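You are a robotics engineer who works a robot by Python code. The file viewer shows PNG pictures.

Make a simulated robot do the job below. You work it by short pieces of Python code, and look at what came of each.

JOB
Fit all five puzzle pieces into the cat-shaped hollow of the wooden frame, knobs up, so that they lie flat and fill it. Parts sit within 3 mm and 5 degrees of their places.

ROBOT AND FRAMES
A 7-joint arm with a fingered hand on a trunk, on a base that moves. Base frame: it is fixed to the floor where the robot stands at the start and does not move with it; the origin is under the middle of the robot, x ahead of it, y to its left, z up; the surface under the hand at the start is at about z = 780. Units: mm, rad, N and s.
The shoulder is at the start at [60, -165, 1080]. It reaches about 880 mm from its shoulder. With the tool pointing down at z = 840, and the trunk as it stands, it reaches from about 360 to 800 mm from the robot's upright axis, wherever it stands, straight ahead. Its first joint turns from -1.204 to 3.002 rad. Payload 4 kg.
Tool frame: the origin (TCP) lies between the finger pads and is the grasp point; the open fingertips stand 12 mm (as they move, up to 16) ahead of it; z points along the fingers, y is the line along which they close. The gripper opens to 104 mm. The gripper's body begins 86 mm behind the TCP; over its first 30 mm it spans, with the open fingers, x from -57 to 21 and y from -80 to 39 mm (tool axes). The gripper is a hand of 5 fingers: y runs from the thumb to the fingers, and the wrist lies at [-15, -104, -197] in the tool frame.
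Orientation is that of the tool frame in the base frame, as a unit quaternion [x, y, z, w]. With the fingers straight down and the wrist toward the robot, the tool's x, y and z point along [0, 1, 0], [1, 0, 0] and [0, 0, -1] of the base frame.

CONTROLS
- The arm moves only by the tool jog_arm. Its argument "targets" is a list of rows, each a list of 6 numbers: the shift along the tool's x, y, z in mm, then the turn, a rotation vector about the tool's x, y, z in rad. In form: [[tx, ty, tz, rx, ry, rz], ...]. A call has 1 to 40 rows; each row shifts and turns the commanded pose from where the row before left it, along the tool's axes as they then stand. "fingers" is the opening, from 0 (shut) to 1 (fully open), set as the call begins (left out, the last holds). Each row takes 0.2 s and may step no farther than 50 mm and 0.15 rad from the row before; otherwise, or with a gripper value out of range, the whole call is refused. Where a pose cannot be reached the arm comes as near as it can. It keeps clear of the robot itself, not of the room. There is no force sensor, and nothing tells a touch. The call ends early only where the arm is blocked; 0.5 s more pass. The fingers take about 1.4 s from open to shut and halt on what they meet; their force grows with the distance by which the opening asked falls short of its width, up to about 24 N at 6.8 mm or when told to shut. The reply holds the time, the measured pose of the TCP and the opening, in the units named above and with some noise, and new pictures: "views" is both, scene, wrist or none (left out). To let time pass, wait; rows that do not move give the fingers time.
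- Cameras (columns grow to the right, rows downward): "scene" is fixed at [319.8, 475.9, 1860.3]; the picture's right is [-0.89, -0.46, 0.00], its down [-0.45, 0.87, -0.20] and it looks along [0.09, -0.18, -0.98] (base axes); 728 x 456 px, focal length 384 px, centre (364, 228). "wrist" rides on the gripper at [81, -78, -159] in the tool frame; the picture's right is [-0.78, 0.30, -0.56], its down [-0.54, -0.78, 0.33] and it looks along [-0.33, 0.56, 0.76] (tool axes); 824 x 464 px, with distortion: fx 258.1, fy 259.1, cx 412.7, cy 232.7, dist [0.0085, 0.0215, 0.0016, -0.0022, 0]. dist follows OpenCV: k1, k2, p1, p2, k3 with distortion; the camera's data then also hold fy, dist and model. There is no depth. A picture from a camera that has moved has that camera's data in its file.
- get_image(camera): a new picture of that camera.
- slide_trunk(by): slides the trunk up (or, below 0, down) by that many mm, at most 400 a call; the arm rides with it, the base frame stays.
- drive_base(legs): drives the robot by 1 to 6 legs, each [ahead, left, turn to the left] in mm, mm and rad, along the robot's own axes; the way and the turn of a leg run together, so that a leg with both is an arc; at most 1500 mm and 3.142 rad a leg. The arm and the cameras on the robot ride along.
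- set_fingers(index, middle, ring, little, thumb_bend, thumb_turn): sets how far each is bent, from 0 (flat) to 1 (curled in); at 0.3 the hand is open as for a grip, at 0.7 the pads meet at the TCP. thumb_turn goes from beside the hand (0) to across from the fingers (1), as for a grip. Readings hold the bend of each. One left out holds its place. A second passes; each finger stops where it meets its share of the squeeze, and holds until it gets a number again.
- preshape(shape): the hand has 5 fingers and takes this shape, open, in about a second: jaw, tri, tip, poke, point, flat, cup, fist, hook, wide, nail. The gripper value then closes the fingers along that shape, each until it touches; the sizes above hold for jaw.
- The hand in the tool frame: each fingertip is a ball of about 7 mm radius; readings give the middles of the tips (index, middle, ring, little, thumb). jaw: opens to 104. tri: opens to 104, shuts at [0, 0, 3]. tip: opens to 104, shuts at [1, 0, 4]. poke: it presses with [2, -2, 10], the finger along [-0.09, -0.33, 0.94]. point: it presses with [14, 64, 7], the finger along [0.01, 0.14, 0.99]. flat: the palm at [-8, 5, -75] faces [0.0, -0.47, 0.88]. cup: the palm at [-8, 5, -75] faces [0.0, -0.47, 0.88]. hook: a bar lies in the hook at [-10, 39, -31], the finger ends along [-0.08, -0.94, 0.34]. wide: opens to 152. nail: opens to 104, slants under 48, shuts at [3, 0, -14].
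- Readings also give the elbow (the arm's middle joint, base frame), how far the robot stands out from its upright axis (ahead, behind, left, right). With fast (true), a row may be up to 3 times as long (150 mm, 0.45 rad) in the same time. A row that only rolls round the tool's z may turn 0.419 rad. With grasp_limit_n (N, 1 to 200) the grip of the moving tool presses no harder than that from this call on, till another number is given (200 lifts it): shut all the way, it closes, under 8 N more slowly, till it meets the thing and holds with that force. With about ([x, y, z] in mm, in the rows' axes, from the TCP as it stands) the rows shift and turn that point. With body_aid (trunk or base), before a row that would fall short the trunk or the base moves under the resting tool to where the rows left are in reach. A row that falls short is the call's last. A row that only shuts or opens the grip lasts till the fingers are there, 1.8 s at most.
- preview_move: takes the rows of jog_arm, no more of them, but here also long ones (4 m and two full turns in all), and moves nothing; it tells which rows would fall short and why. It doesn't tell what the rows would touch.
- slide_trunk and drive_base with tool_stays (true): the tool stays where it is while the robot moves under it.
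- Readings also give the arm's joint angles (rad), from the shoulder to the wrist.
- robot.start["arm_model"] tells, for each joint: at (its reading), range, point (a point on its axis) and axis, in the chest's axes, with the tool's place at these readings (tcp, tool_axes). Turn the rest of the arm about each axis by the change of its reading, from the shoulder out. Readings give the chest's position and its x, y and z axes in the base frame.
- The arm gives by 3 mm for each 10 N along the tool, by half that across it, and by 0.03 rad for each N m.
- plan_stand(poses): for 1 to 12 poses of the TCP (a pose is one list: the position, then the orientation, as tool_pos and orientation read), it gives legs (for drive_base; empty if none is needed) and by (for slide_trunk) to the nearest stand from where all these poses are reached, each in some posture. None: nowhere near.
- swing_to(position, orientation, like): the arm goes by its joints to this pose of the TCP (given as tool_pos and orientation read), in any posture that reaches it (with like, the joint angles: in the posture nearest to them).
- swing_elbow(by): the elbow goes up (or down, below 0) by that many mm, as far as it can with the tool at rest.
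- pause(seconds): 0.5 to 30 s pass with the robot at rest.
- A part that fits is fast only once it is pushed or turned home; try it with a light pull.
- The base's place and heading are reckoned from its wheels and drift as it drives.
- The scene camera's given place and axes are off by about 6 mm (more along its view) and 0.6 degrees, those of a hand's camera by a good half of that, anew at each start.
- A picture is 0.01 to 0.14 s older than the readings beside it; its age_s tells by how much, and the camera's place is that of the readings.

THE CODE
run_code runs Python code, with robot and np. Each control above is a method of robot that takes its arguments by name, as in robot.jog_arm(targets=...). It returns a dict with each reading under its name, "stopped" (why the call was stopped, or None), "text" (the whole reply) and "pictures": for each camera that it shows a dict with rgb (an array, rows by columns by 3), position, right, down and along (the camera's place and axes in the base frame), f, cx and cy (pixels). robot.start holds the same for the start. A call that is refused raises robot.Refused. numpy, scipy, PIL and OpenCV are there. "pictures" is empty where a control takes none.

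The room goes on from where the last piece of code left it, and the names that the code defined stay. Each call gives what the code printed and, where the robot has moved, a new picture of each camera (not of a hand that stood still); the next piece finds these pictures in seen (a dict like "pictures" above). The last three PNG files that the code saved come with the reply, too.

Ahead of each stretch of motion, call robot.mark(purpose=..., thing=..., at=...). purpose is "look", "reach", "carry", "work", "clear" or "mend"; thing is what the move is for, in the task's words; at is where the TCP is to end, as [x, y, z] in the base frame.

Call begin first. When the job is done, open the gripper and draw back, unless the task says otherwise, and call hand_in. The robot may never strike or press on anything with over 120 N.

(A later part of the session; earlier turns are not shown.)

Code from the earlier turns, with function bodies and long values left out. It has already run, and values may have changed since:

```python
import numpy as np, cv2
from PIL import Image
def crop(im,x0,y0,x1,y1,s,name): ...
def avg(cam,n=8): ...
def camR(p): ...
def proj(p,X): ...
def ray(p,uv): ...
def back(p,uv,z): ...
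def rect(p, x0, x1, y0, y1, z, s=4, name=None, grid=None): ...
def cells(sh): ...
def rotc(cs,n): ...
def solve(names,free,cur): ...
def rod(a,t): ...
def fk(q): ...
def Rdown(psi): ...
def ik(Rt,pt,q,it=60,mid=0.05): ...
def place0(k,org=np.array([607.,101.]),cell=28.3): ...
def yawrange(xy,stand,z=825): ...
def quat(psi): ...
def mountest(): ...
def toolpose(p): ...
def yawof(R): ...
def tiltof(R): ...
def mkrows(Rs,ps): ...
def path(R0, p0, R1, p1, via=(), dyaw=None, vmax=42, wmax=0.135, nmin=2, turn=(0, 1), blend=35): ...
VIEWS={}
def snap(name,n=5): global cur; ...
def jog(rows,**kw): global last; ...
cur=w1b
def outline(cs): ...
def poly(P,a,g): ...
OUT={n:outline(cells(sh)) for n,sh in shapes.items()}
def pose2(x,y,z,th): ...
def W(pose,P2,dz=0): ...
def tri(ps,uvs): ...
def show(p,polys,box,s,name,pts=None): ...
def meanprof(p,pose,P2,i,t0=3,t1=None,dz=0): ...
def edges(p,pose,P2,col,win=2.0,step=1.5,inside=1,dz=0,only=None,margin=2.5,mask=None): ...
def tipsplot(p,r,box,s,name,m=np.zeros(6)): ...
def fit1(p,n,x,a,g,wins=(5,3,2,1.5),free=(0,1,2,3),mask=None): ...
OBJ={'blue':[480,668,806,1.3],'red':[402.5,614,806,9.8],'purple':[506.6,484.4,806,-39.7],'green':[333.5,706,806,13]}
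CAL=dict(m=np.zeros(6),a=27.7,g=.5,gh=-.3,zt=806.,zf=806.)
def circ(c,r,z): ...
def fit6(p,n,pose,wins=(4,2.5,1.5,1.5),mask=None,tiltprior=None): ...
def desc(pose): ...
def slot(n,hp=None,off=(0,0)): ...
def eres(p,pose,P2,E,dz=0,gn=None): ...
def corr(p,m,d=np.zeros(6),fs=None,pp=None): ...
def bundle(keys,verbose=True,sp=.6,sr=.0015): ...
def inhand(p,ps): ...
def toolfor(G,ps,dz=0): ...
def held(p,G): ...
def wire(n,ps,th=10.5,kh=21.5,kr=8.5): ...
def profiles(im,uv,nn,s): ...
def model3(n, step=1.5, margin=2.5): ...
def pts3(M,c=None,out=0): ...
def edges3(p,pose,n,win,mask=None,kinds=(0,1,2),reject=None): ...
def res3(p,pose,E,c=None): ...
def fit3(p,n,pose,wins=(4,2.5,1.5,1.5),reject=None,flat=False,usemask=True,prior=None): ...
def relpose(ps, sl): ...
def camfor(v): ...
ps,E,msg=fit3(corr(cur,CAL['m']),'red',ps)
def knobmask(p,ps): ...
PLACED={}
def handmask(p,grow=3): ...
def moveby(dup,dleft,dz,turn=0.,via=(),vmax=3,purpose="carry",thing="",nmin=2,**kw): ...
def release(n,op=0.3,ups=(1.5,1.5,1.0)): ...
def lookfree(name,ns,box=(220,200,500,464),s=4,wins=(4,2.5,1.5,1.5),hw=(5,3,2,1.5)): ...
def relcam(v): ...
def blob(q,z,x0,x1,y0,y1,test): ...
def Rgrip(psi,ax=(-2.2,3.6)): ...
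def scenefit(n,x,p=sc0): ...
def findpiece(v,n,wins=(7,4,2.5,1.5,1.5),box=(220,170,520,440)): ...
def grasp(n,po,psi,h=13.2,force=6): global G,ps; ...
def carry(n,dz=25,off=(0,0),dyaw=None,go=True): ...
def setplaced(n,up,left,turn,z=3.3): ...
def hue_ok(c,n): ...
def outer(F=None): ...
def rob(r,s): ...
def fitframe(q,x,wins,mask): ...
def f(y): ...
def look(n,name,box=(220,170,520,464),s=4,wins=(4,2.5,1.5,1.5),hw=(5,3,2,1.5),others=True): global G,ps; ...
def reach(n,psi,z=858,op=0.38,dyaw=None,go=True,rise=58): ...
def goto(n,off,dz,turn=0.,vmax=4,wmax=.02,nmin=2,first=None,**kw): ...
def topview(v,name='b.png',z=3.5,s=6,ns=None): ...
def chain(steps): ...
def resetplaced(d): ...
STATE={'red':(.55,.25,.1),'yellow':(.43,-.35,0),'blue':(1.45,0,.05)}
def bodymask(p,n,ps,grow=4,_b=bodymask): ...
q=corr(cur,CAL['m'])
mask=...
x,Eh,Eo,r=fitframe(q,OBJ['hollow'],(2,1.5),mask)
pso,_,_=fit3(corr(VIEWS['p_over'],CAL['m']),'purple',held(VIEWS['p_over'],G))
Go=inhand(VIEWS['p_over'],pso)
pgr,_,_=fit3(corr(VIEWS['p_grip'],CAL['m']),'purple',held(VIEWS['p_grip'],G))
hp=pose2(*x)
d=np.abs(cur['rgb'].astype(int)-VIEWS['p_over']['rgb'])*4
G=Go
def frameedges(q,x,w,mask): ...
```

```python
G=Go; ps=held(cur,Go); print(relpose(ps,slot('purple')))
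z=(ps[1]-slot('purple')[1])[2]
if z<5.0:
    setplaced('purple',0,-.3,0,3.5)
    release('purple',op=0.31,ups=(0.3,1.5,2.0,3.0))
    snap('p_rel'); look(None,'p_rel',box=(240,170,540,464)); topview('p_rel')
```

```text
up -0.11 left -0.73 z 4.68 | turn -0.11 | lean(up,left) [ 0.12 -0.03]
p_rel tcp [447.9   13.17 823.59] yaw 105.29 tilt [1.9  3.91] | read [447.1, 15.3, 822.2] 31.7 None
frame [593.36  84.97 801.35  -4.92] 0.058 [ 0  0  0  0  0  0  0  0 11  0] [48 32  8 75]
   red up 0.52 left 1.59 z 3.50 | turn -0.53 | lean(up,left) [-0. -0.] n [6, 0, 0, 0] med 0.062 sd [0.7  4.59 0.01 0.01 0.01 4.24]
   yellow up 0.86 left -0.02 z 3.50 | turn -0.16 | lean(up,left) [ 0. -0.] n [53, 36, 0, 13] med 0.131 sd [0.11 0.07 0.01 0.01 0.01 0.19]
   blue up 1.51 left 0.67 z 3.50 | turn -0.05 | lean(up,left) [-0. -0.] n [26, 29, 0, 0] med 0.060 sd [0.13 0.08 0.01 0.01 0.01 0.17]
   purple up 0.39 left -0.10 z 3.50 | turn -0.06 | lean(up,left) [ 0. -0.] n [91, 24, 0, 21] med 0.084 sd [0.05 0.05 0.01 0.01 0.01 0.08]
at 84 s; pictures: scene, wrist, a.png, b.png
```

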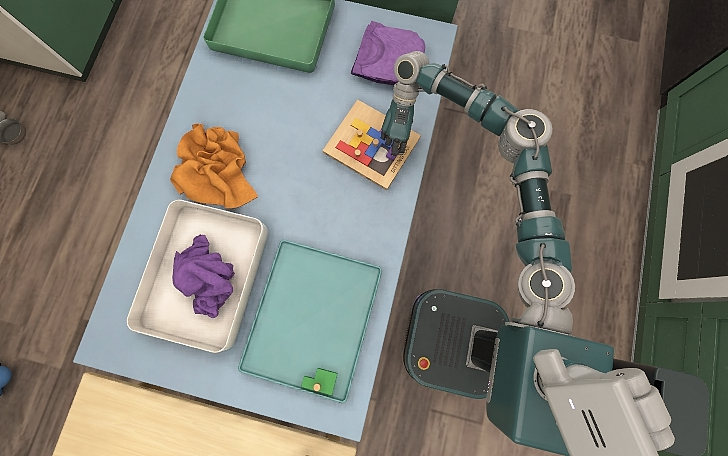

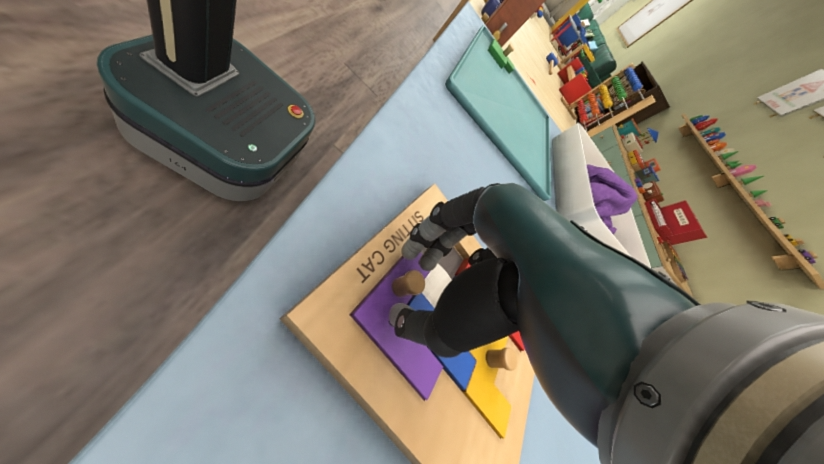

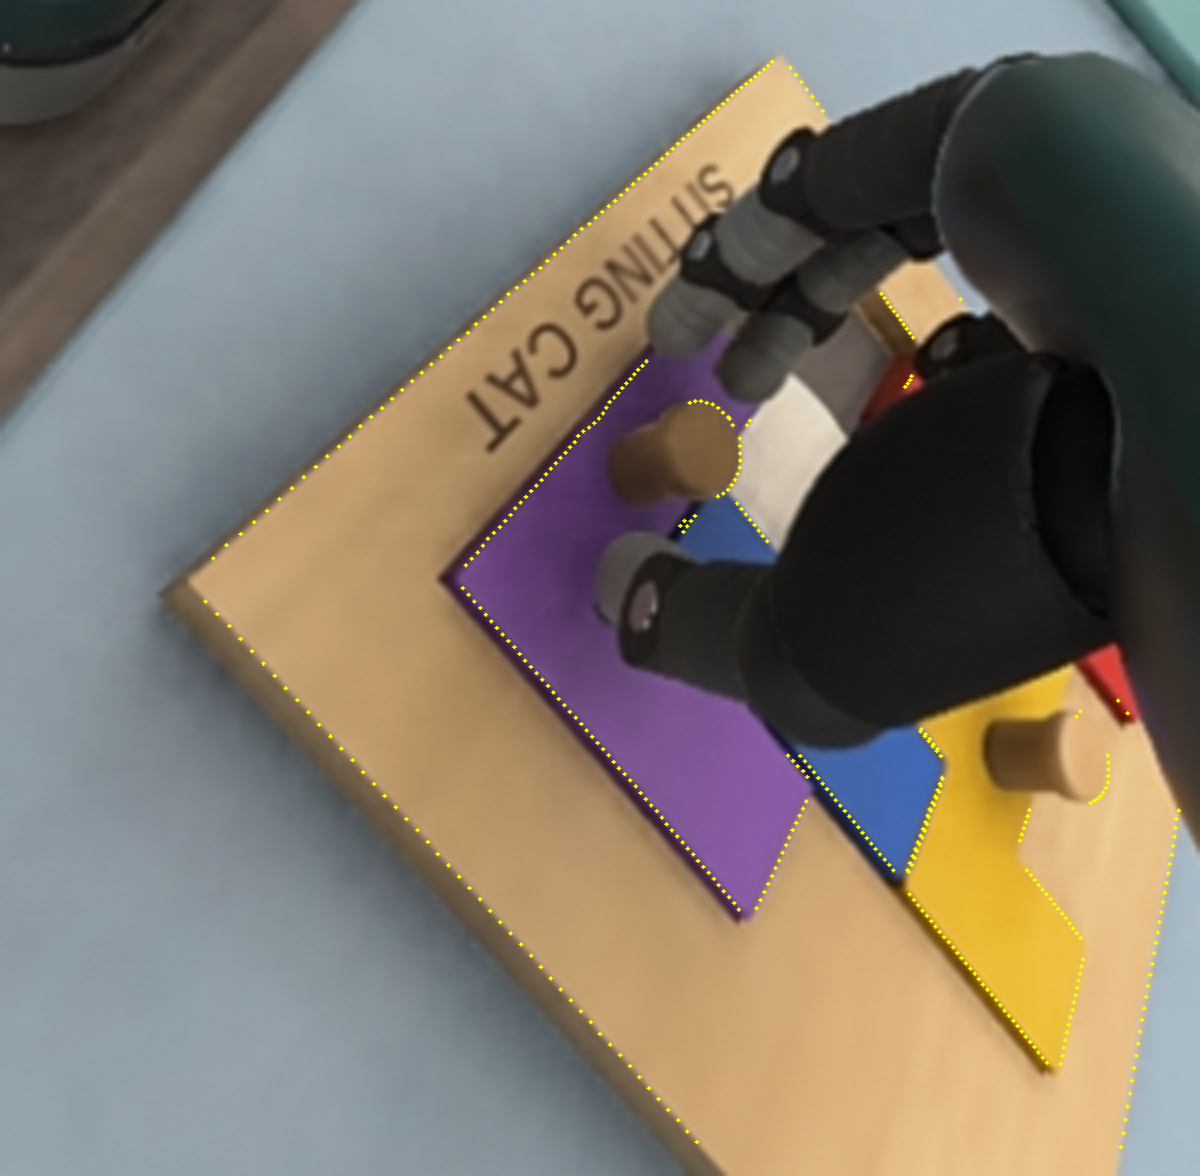

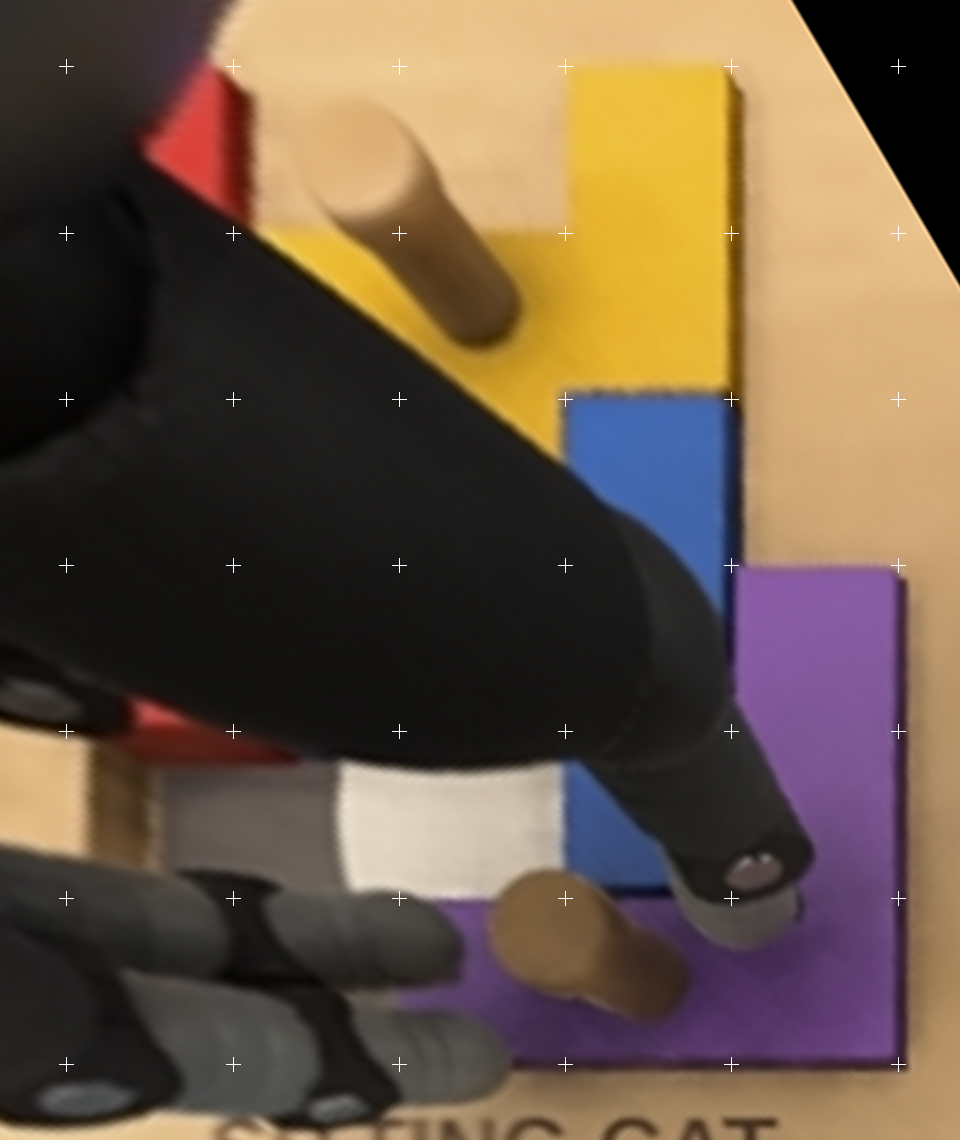

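```python
STATE['purple']=(.2,-.2,-.05); STATE['blue']=(1.45,.35,0)
o=[]
for z in(797,803):
    o.append(np.hstack([rect(corr(VIEWS[v],CAL['m']),300,570,680,800,z,3,None,20) for v in('r_hover','b_hover','b_pre')]))
Image.fromarray(o[0]).save('a.png'); Image.fromarray(o[1]).save('b.png')
```

```text
at 84 s; pictures: a.png, b.png
```

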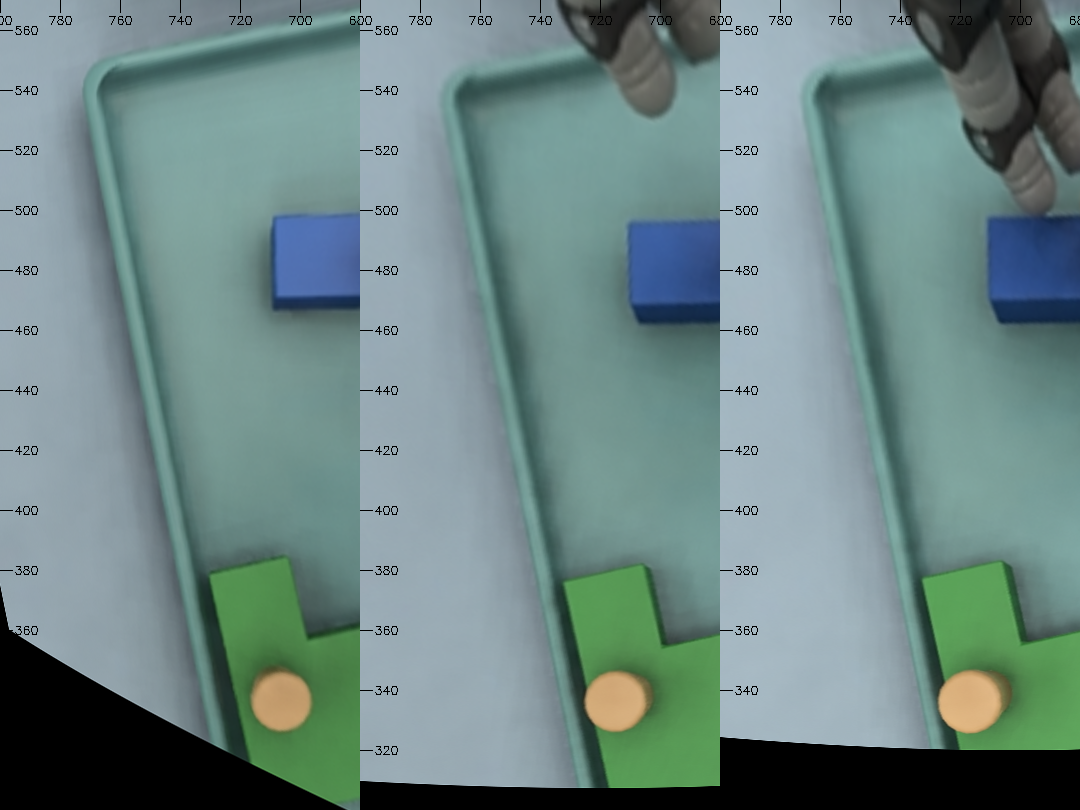

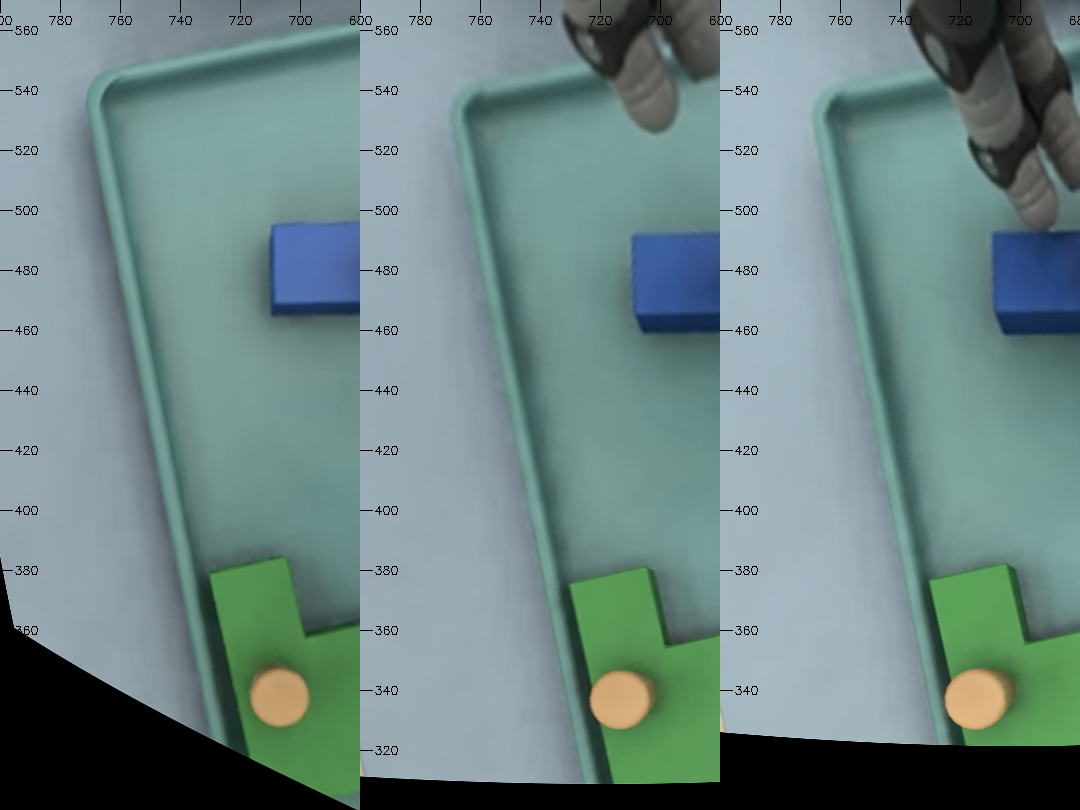

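```python
OBJ['green']=[339,708.5,803,12.3]
if reach('green',145,op=0.36):
    snap('g_hover'); po=findpiece('g_hover','green')
```

```text
21 every row is in reach
fingertips at the last pose, as now bent (base frame): [[312.0, 716.0, 852.0], [323.0, 730.0, 853.0], [358.0, 722.0, 912.0], [365.0, 730.0, 918.0], [356.0, 696.0, 851.0]]
[1.396, 0.11, -1.393, 1.234, 1.995, -1.37, -1.243] [344.1, 344.8, 1026.3]
g_hover tcp [338.07 708.86 856.82] yaw 145.23 tilt [-1.39  3.71] | read [338.0, 709.5, 855.1] 35.3 None
green at [339.1  707.1  803.26] yaw 12.29 tilt [ 0.23 -0.75] n [48, 80, 48, 23] med 0.076 sd [0.05 0.1  0.2  0.22 0.23 0.13]
at 89 s; pictures: scene, wrist, a.png
```

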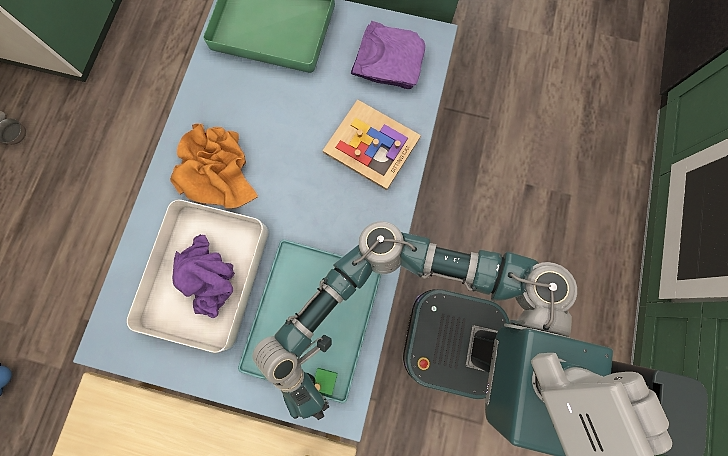

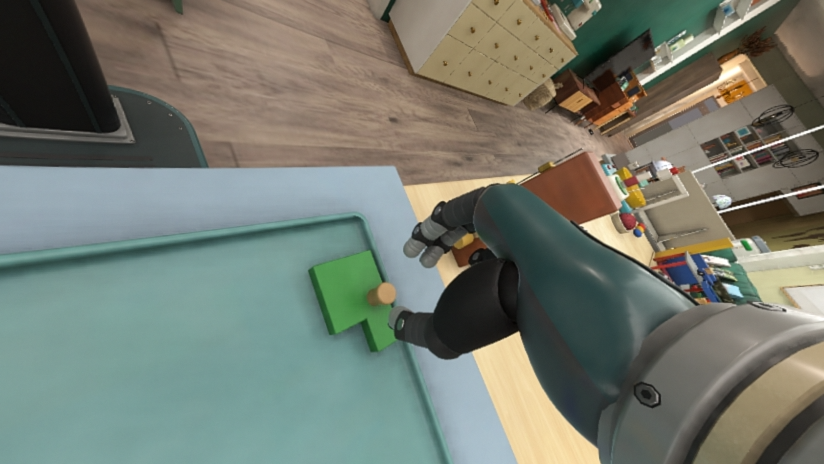

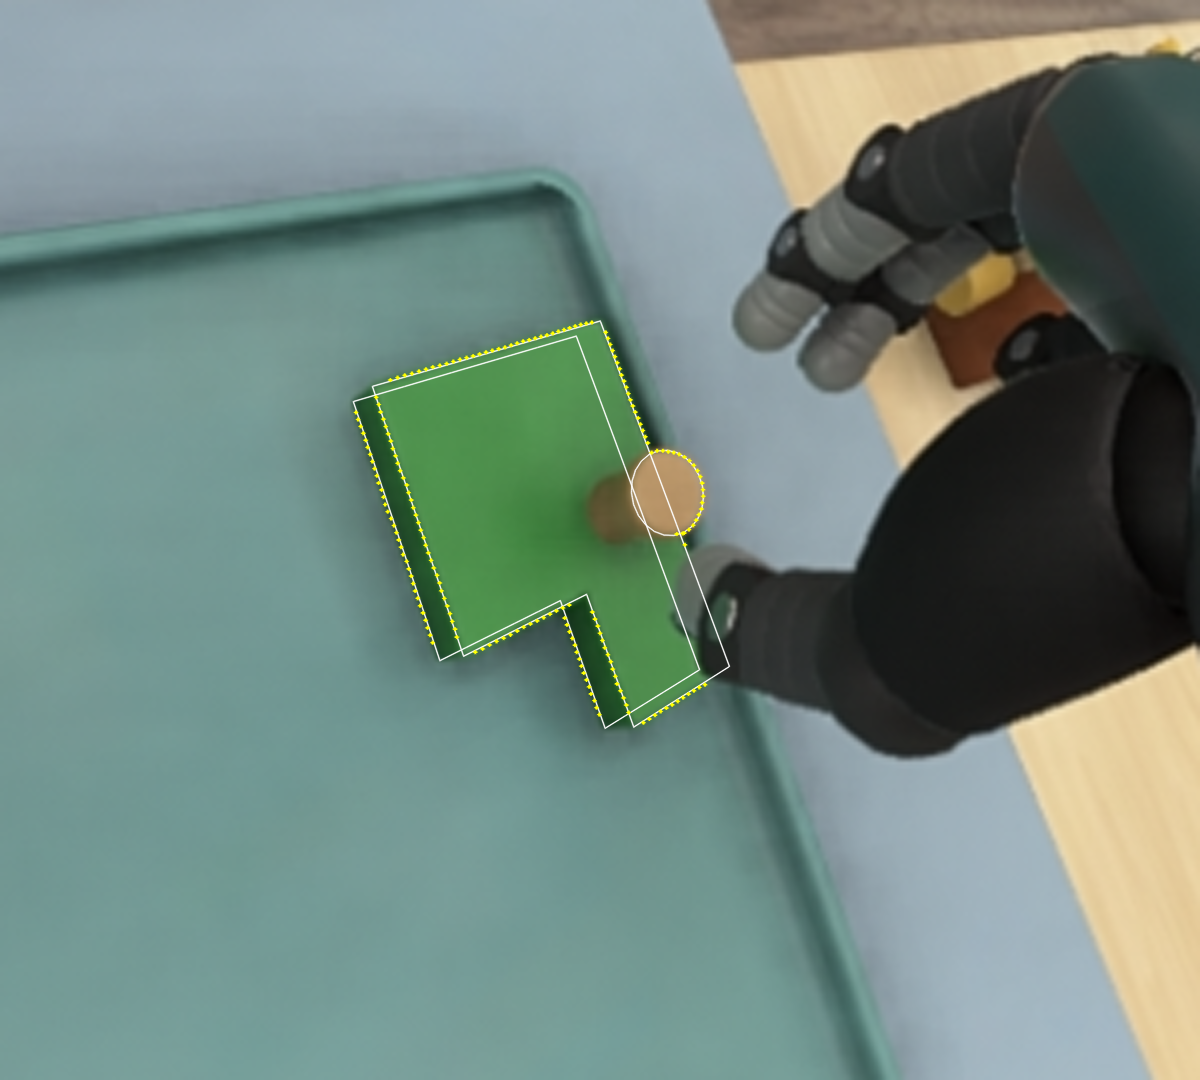

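```python
ok=grasp('green',po,145,h=13.0,force=6)
```

```text
g_pre tcp [339.78 707.12 814.92] yaw 144.94 tilt [-1.78  3.92] | read [339.3, 707.9, 813.5] 35.3 None
at [339.38 706.34 802.65] yaw 12.12 tilt [ 0.32 -0.69] n [33, 49, 34, 21] med 0.076 sd [0.09 0.14 0.23 0.24 0.33 0.18]
  in hand [ 1.34 -0.91 12.2 ] axis [-1.8   3.05] neck [ 1.07 -0.46  3.72]
6.7 [[9.4, 8.0, 4.4], [-9.3, 10.9, 4.6], [-24.9, -6.4, -56.0], [-35.3, -8.5, -61.3], [0.1, -14.0, 3.3]]
g_grip tcp [339.8  707.16 815.34] yaw 144.93 tilt [-1.75  3.94] | read [339.3, 707.8, 813.9] 6.7 None
at [340.53 706.21 802.39] yaw 11.39 tilt [ 0.65 -0.64] n [48, 63, 43, 20] med 0.075 sd [0.05 0.1  0.16 0.23 0.21 0.12]
  in hand [ 0.86 -1.97 12.82] axis [-2.06  2.8 ] neck [ 0.54 -1.53  3.72]
at 92 s; pictures: scene, wrist, a.png
```

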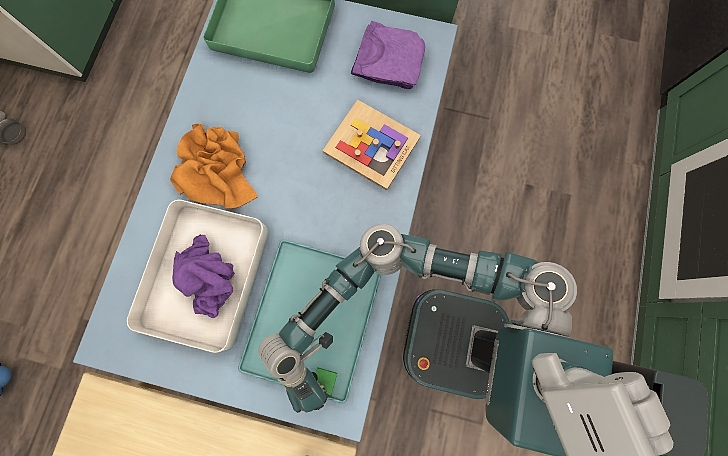

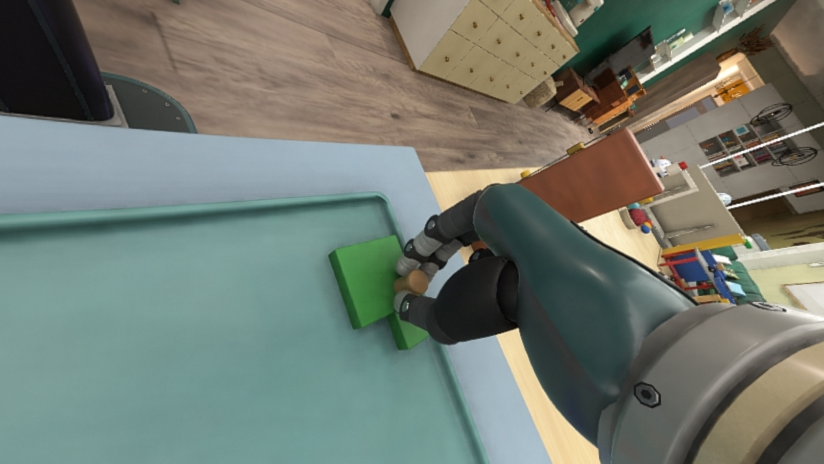

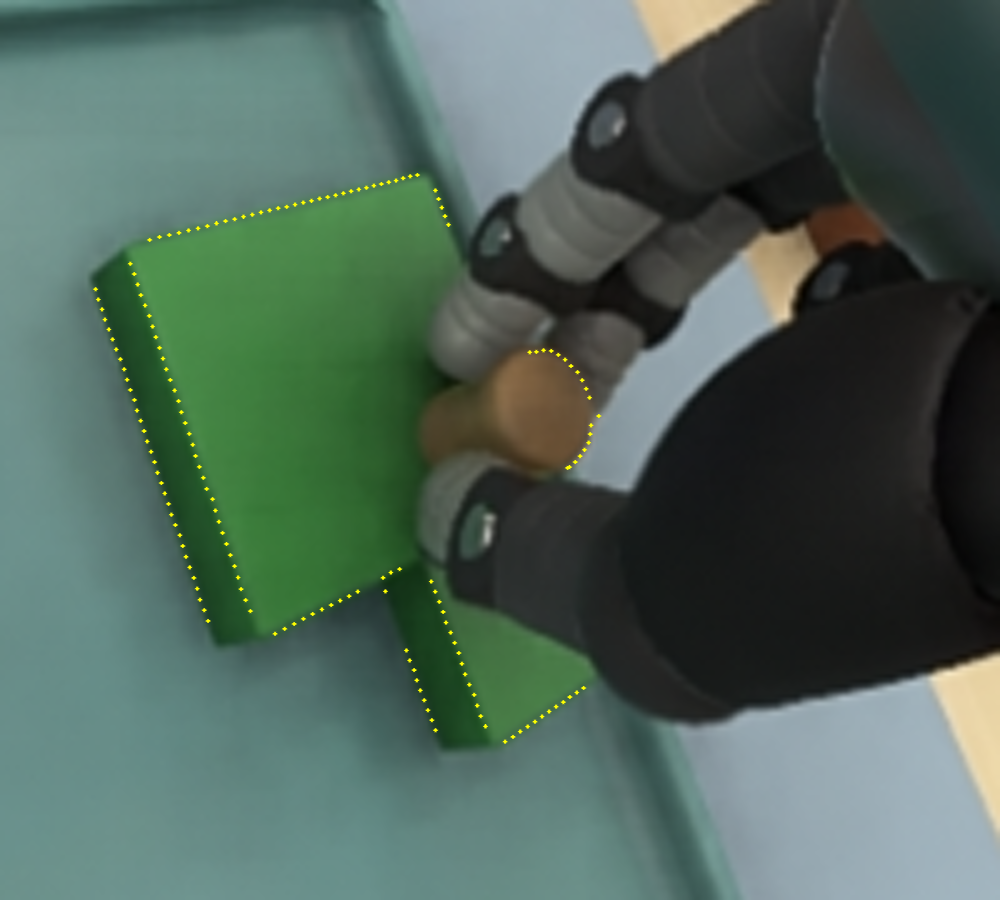

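```python
OBJ['hollow']=[592.7,87.6,801.3,-4.82]; resetplaced(STATE)
if carry('green',dz=27,off=(-2.5,1)):
    snap('g_over'); look('green','g_over',hw=(9,6,4,2,1.5),box=(170,170,520,464))
```

```text
20 [478.8  71.  841.2] 38.7 every row is in reach
fingertips at the last pose, as now bent (base frame): [[479.0, 84.0, 837.0], [492.0, 72.0, 838.0]
[1.162, 1.679, -1.328, 1.662, 1.953, -0.784, -0.634] [80.2, -55.2, 1090.3]
g_over tcp [479.43  69.43 841.88] yaw 38.77 tilt [ 3.28 -0.07] | read [477.7, 70.6, 842.6] 6.7 None
frame [593.46  87.06 800.58  -4.82] 0.044 [ 0  0  0  0  0  0  0  0  1 35] [62  4 85 58]
green n [45, 61, 33, 16] med 0.090 sd [0.11 0.05 0.17 0.21 0.29 0.12]
  in hand [-0.32 -1.19 12.47] axis [-1.36  4.44] neck [-0.53 -0.51  3.73]
  >> up -1.22 left -0.44 z 28.82 | turn -0.69 | lean(up,left) [0.88 1.86]
   red up 0.94 left 0.16 z 3.50 | turn 0.37 | lean(up,left) [0. 0.] n [0, 31, 0, 0] med 0.050 sd [0.42 0.14 0.01 0.01 0.01 0.6 ]
   yellow up 1.63 left -0.36 z 3.50 | turn 1.84 | lean(up,left) [0. 0.] n [8, 11, 0, 0] med 0.180 sd [0.98 7.99 0.01 0.01 0.01 1.98]
   blue up 1.25 left 0.35 z 3.50 | turn 0.04 | lean(up,left) [0. 0.] n [6, 32, 0, 2] med 0.052 sd [0.17 0.08 0.01 0.01 0.01 0.26]
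   purple up 0.34 left -0.52 z 3.50 | turn -0.10 | lean(up,left) [ 0. -0.] n [81, 72, 0, 21] med 0.103 sd [0.04 0.05 0.01 0.01 0.01 0.07]
at 97 s; pictures: scene, wrist, a.png
```

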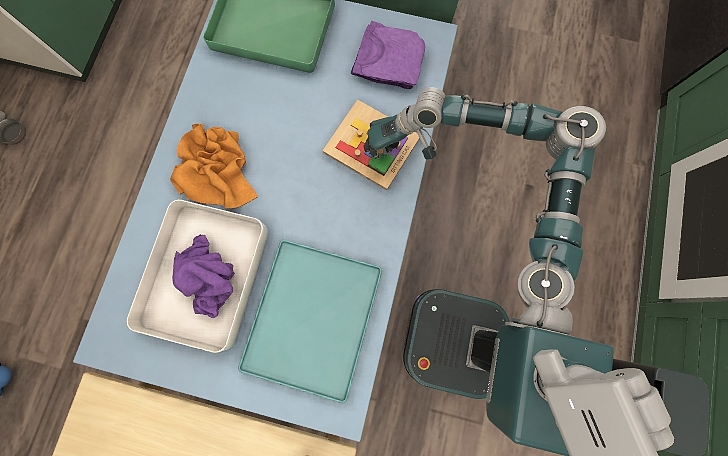

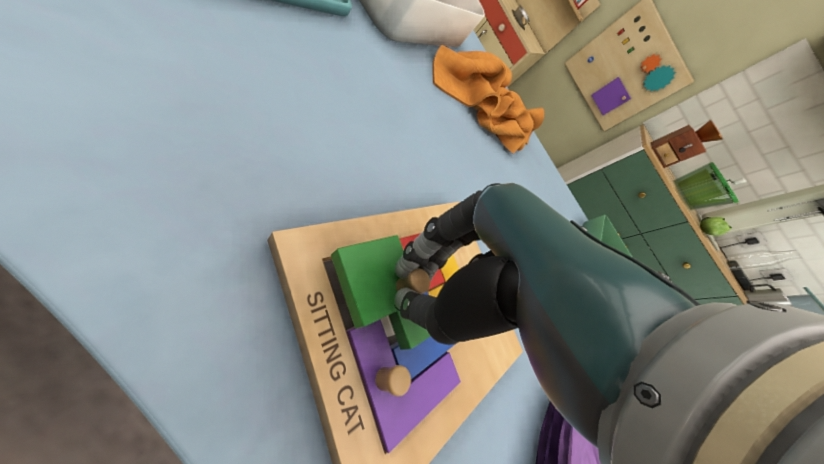

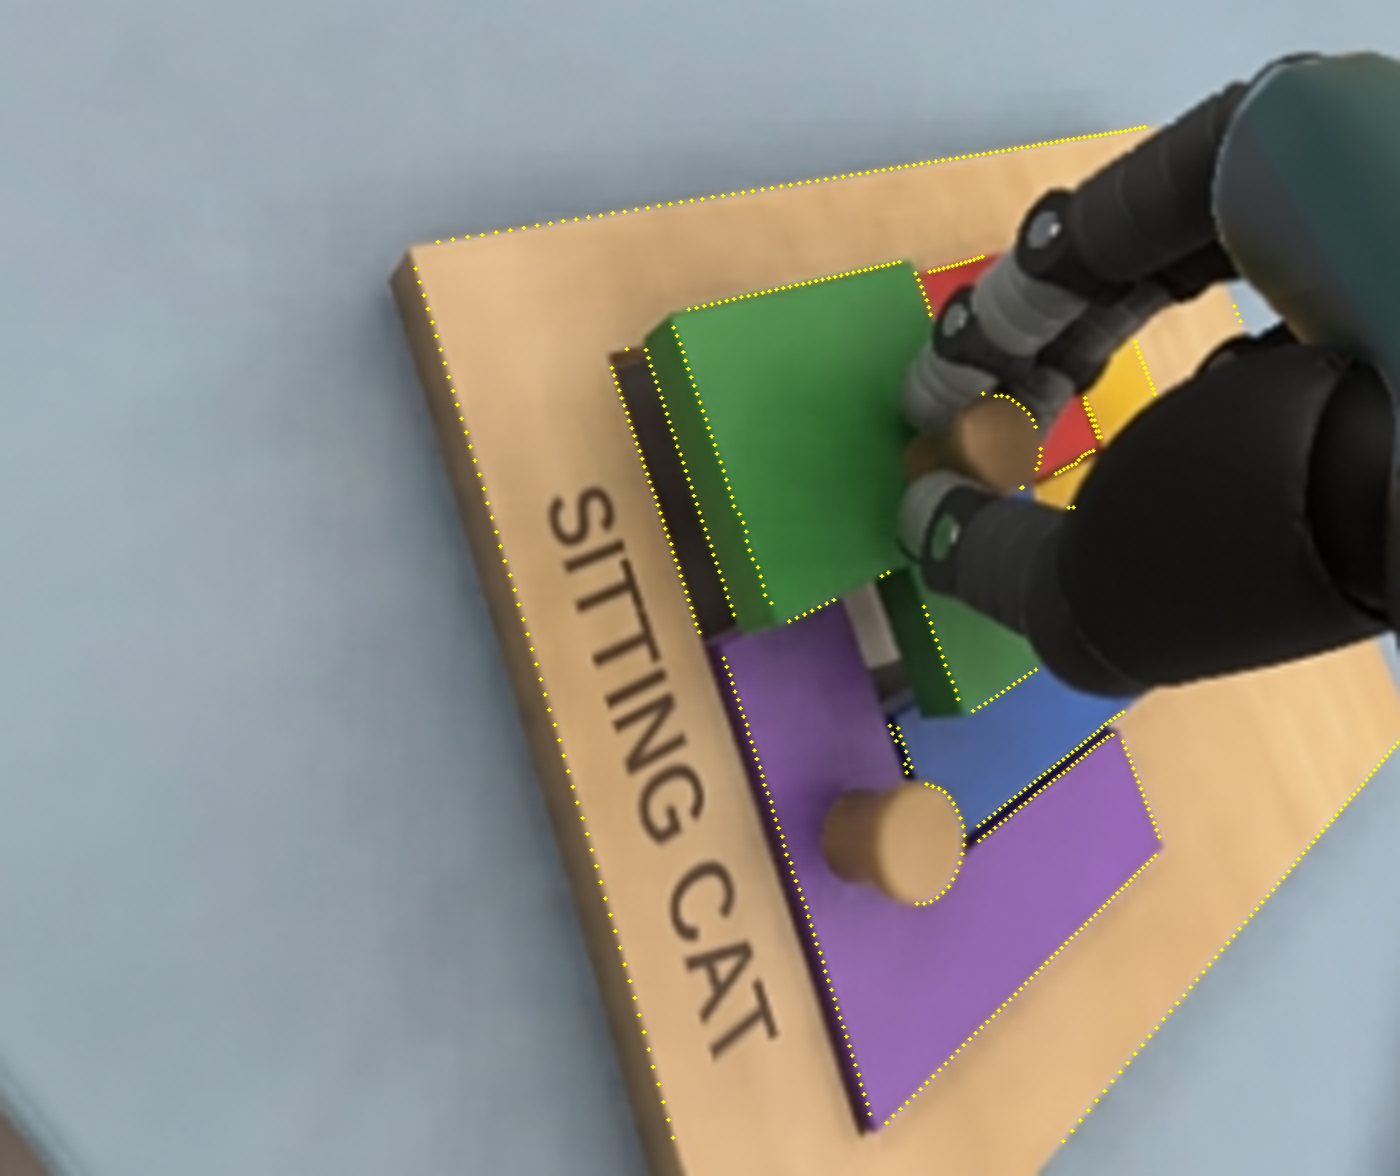

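```python
Gg=G
goto('green',(0.2,0.35),14.5,first=.5)
snap('g_low'); look('green','g_low',box=(200,170,520,464),others=False)
print('with the earlier grip:',relpose(held(cur,Gg),slot('green')))
```

```text
shift [  1.24   0.27 -14.29] turn [ 1.79 -1.02  0.69]
g_low tcp [479.84  70.35 827.56] yaw 39.24 tilt [4.52 2.09] | read [479.2, 72.2, 825.6] 4.9 None
frame [593.56  86.47 801.18  -4.85] 0.038 [0 0 0 0 0 0 0 0 0 0] [51  3 80 55]
green n [46, 66, 9, 22] med 0.096 sd [0.14 0.05 0.16 0.2  0.32 0.13]
  in hand [-0.69 -1.21 12.69] axis [-1.27  3.28] neck [-0.89 -0.7   3.72]
  >> up -0.52 left 1.24 z 13.66 | turn -0.36 | lean(up,left) [-1.09 -1.09]
with the earlier grip: up -0.78 left 1.52 z 13.87 | turn -0.13 | lean(up,left) [-0.2  -0.35]
at 99 s; pictures: scene, wrist, a.png
```

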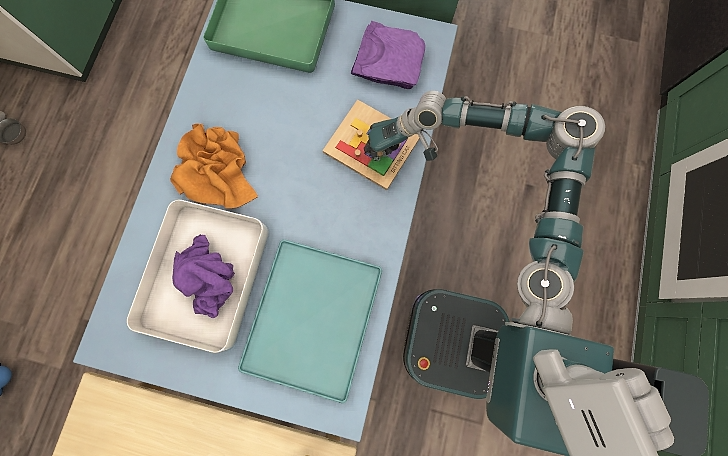

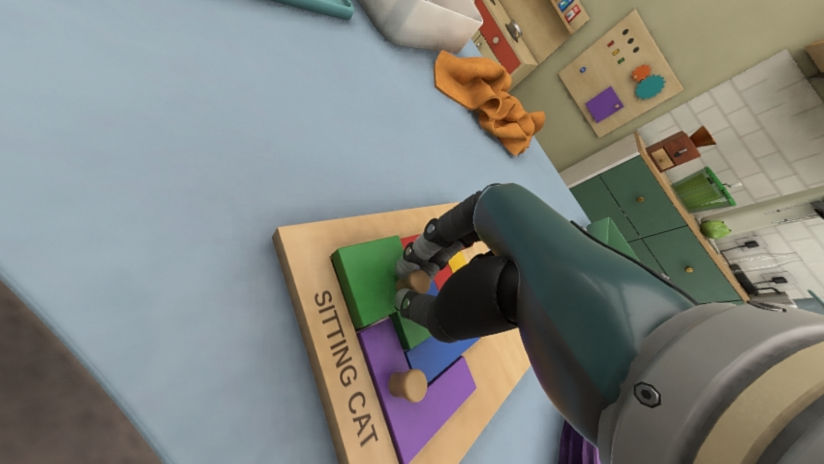

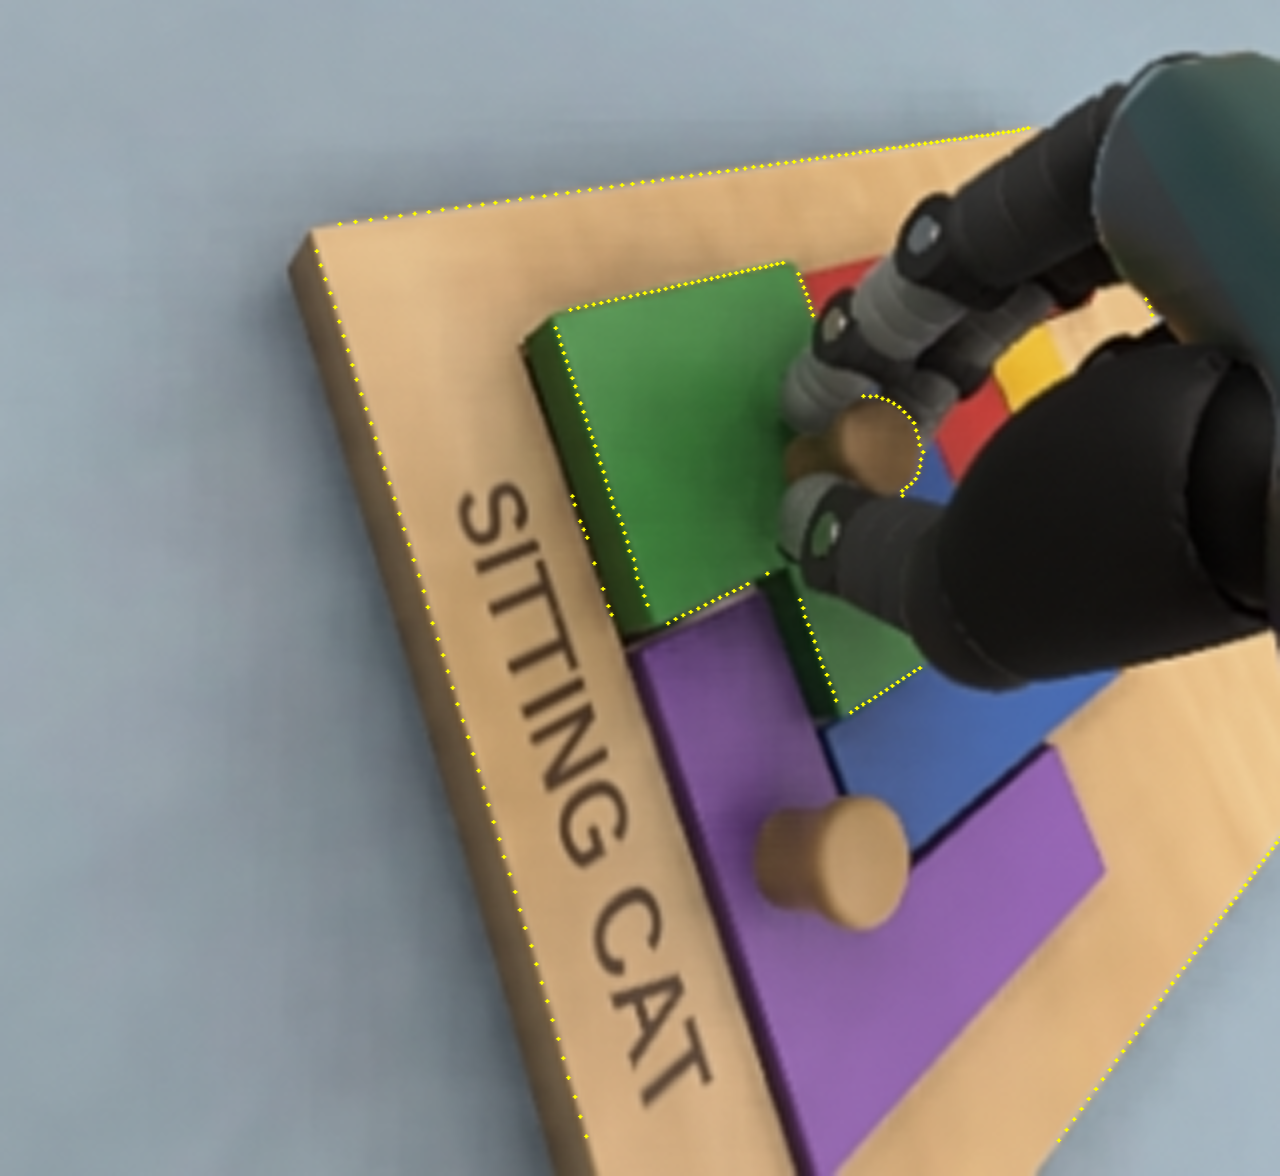

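```python
goto('green',(0.4,-0.25),13.6,vmax=1.0,nmin=2)
snap('g_low2'); look('green','g_low2',box=(200,170,520,464),others=False)
```

```text
shift [ 1.04 -1.35 -0.07] turn [-1.    1.18  0.36]
g_low2 tcp [480.84  71.24 827.33] yaw 39.83 tilt [3.45 1.19] | read [480.2, 71.2, 826.3] 4.9 None
frame [593.78  88.58 801.37  -4.73] 0.033 [0 0 0 0 0 0 0 0 0 0] [52  2 80 56]
green n [45, 65, 4, 22] med 0.078 sd [0.14 0.04 0.16 0.21 0.31 0.13]
  in hand [-0.84 -1.15 12.68] axis [-0.36  2.98] neck [-0.89 -0.69  3.71]
  >> up 0.23 left 0.04 z 13.26 | turn -0.74 | lean(up,left) [-0.96  0.36]
at 100 s; pictures: scene, wrist, a.png
```

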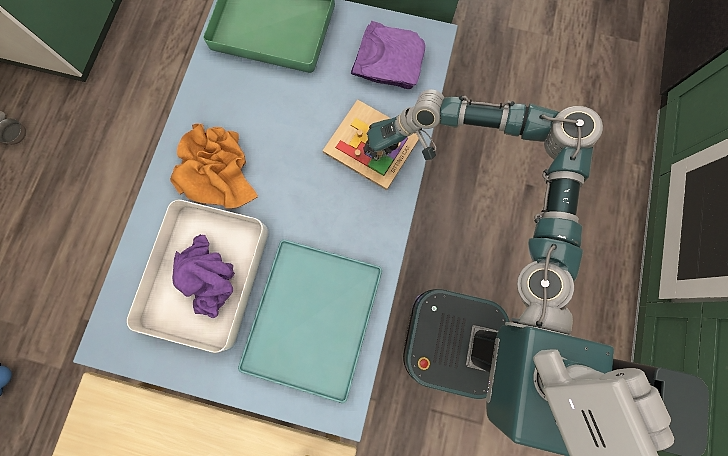

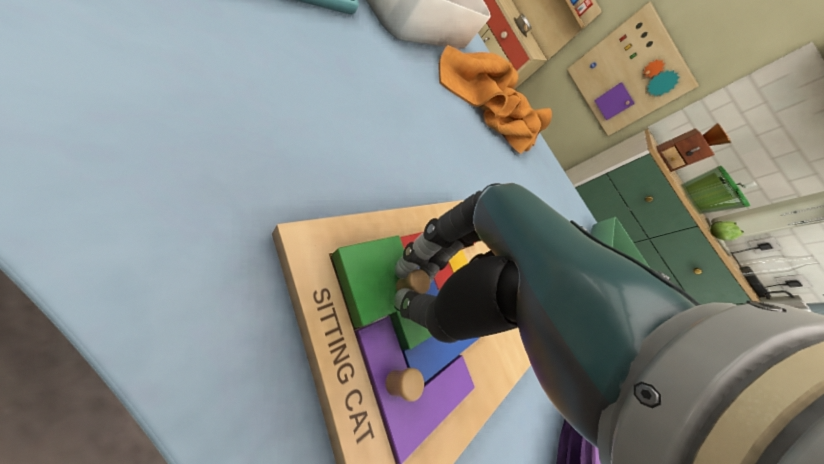

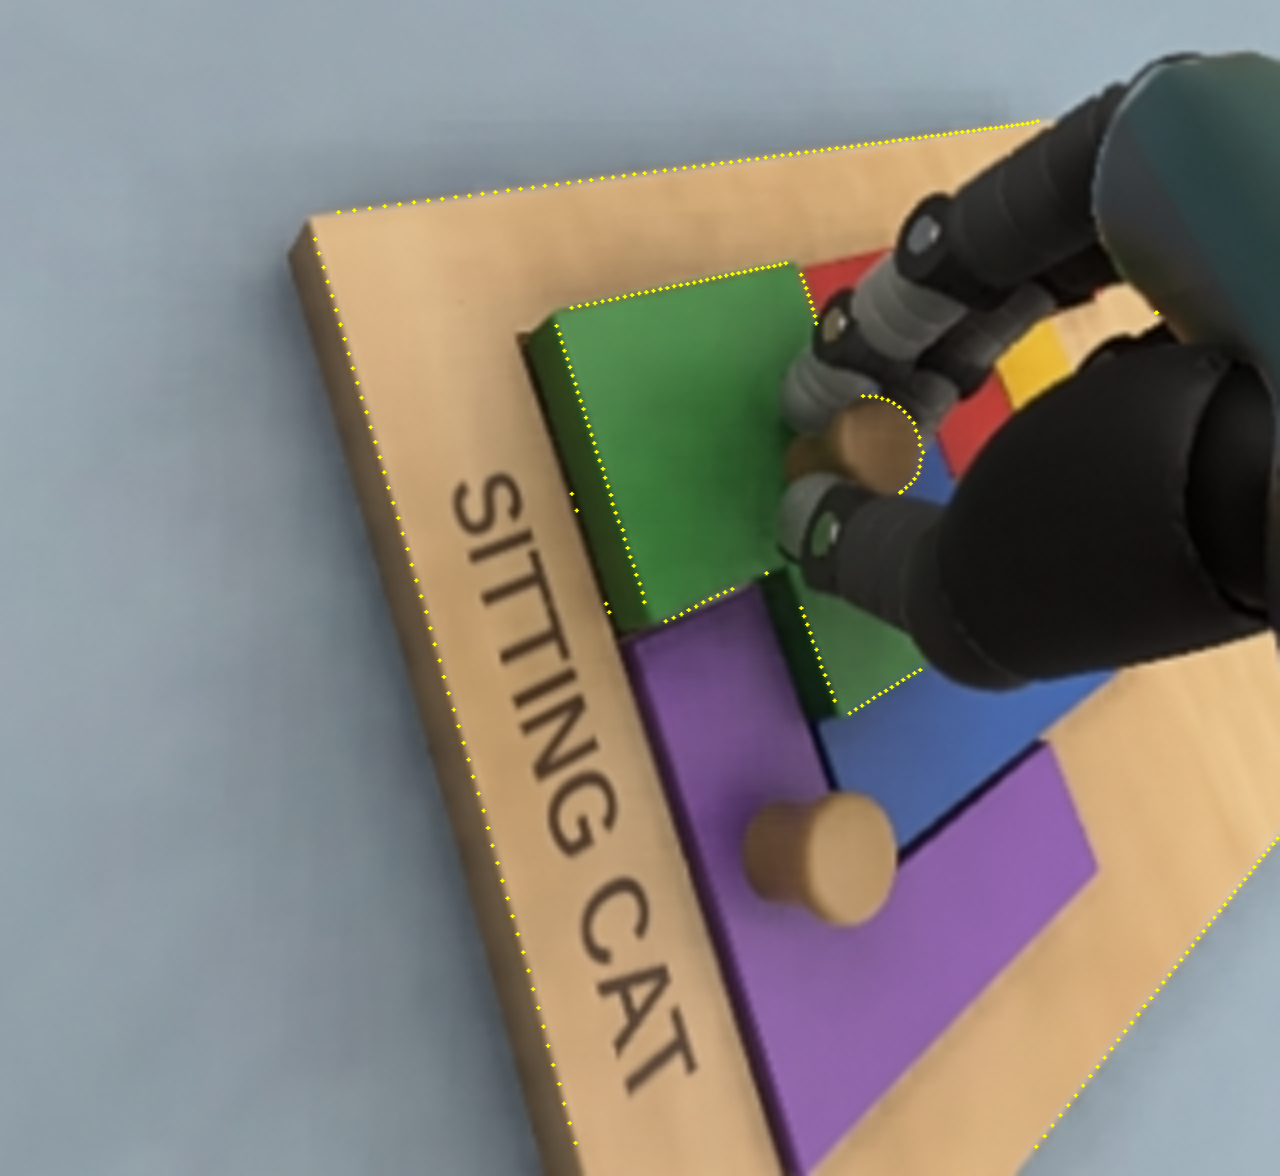

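```python
R0,p0=toolpose(cur); Rh=pose2(*OBJ['hollow'])[0]
R1=rod([0,0,1],np.radians(.75))@R0; pa=p0+Rh@np.array([.1,-.45,0]); pb=pa+[0,0,-4.5]
robot.mark(purpose="carry",thing="green puzzle piece",at=[float(v) for v in pb.round(1)])
jog(path(R0,p0,R1,pa,vmax=1,nmin=2)+path(R1,pa,R1,pb,vmax=1.8))
snap('g_in'); look('green','g_in',box=(200,170,520,464),others=False)
```

```text
g_in tcp [481.22  70.2  821.57] yaw 40.24 tilt [3.41 1.21] | read [480.5, 72.5, 822.5] 4.8 None
frame [593.31  86.95 799.91  -4.83] 0.042 [0 0 0 0 0 0 0 0 0 0] [49  0 77 55]
green n [46, 68, 10, 22] med 0.100 sd [0.14 0.05 0.16 0.22 0.3  0.14]
  in hand [-0.8  -1.17 12.57] axis [-0.72  2.95] neck [-0.91 -0.72  3.71]
  >> up 1.04 left 0.52 z 9.06 | turn 0.29 | lean(up,left) [-0.71  0.08]
at 101 s; pictures: scene, wrist, a.png
```

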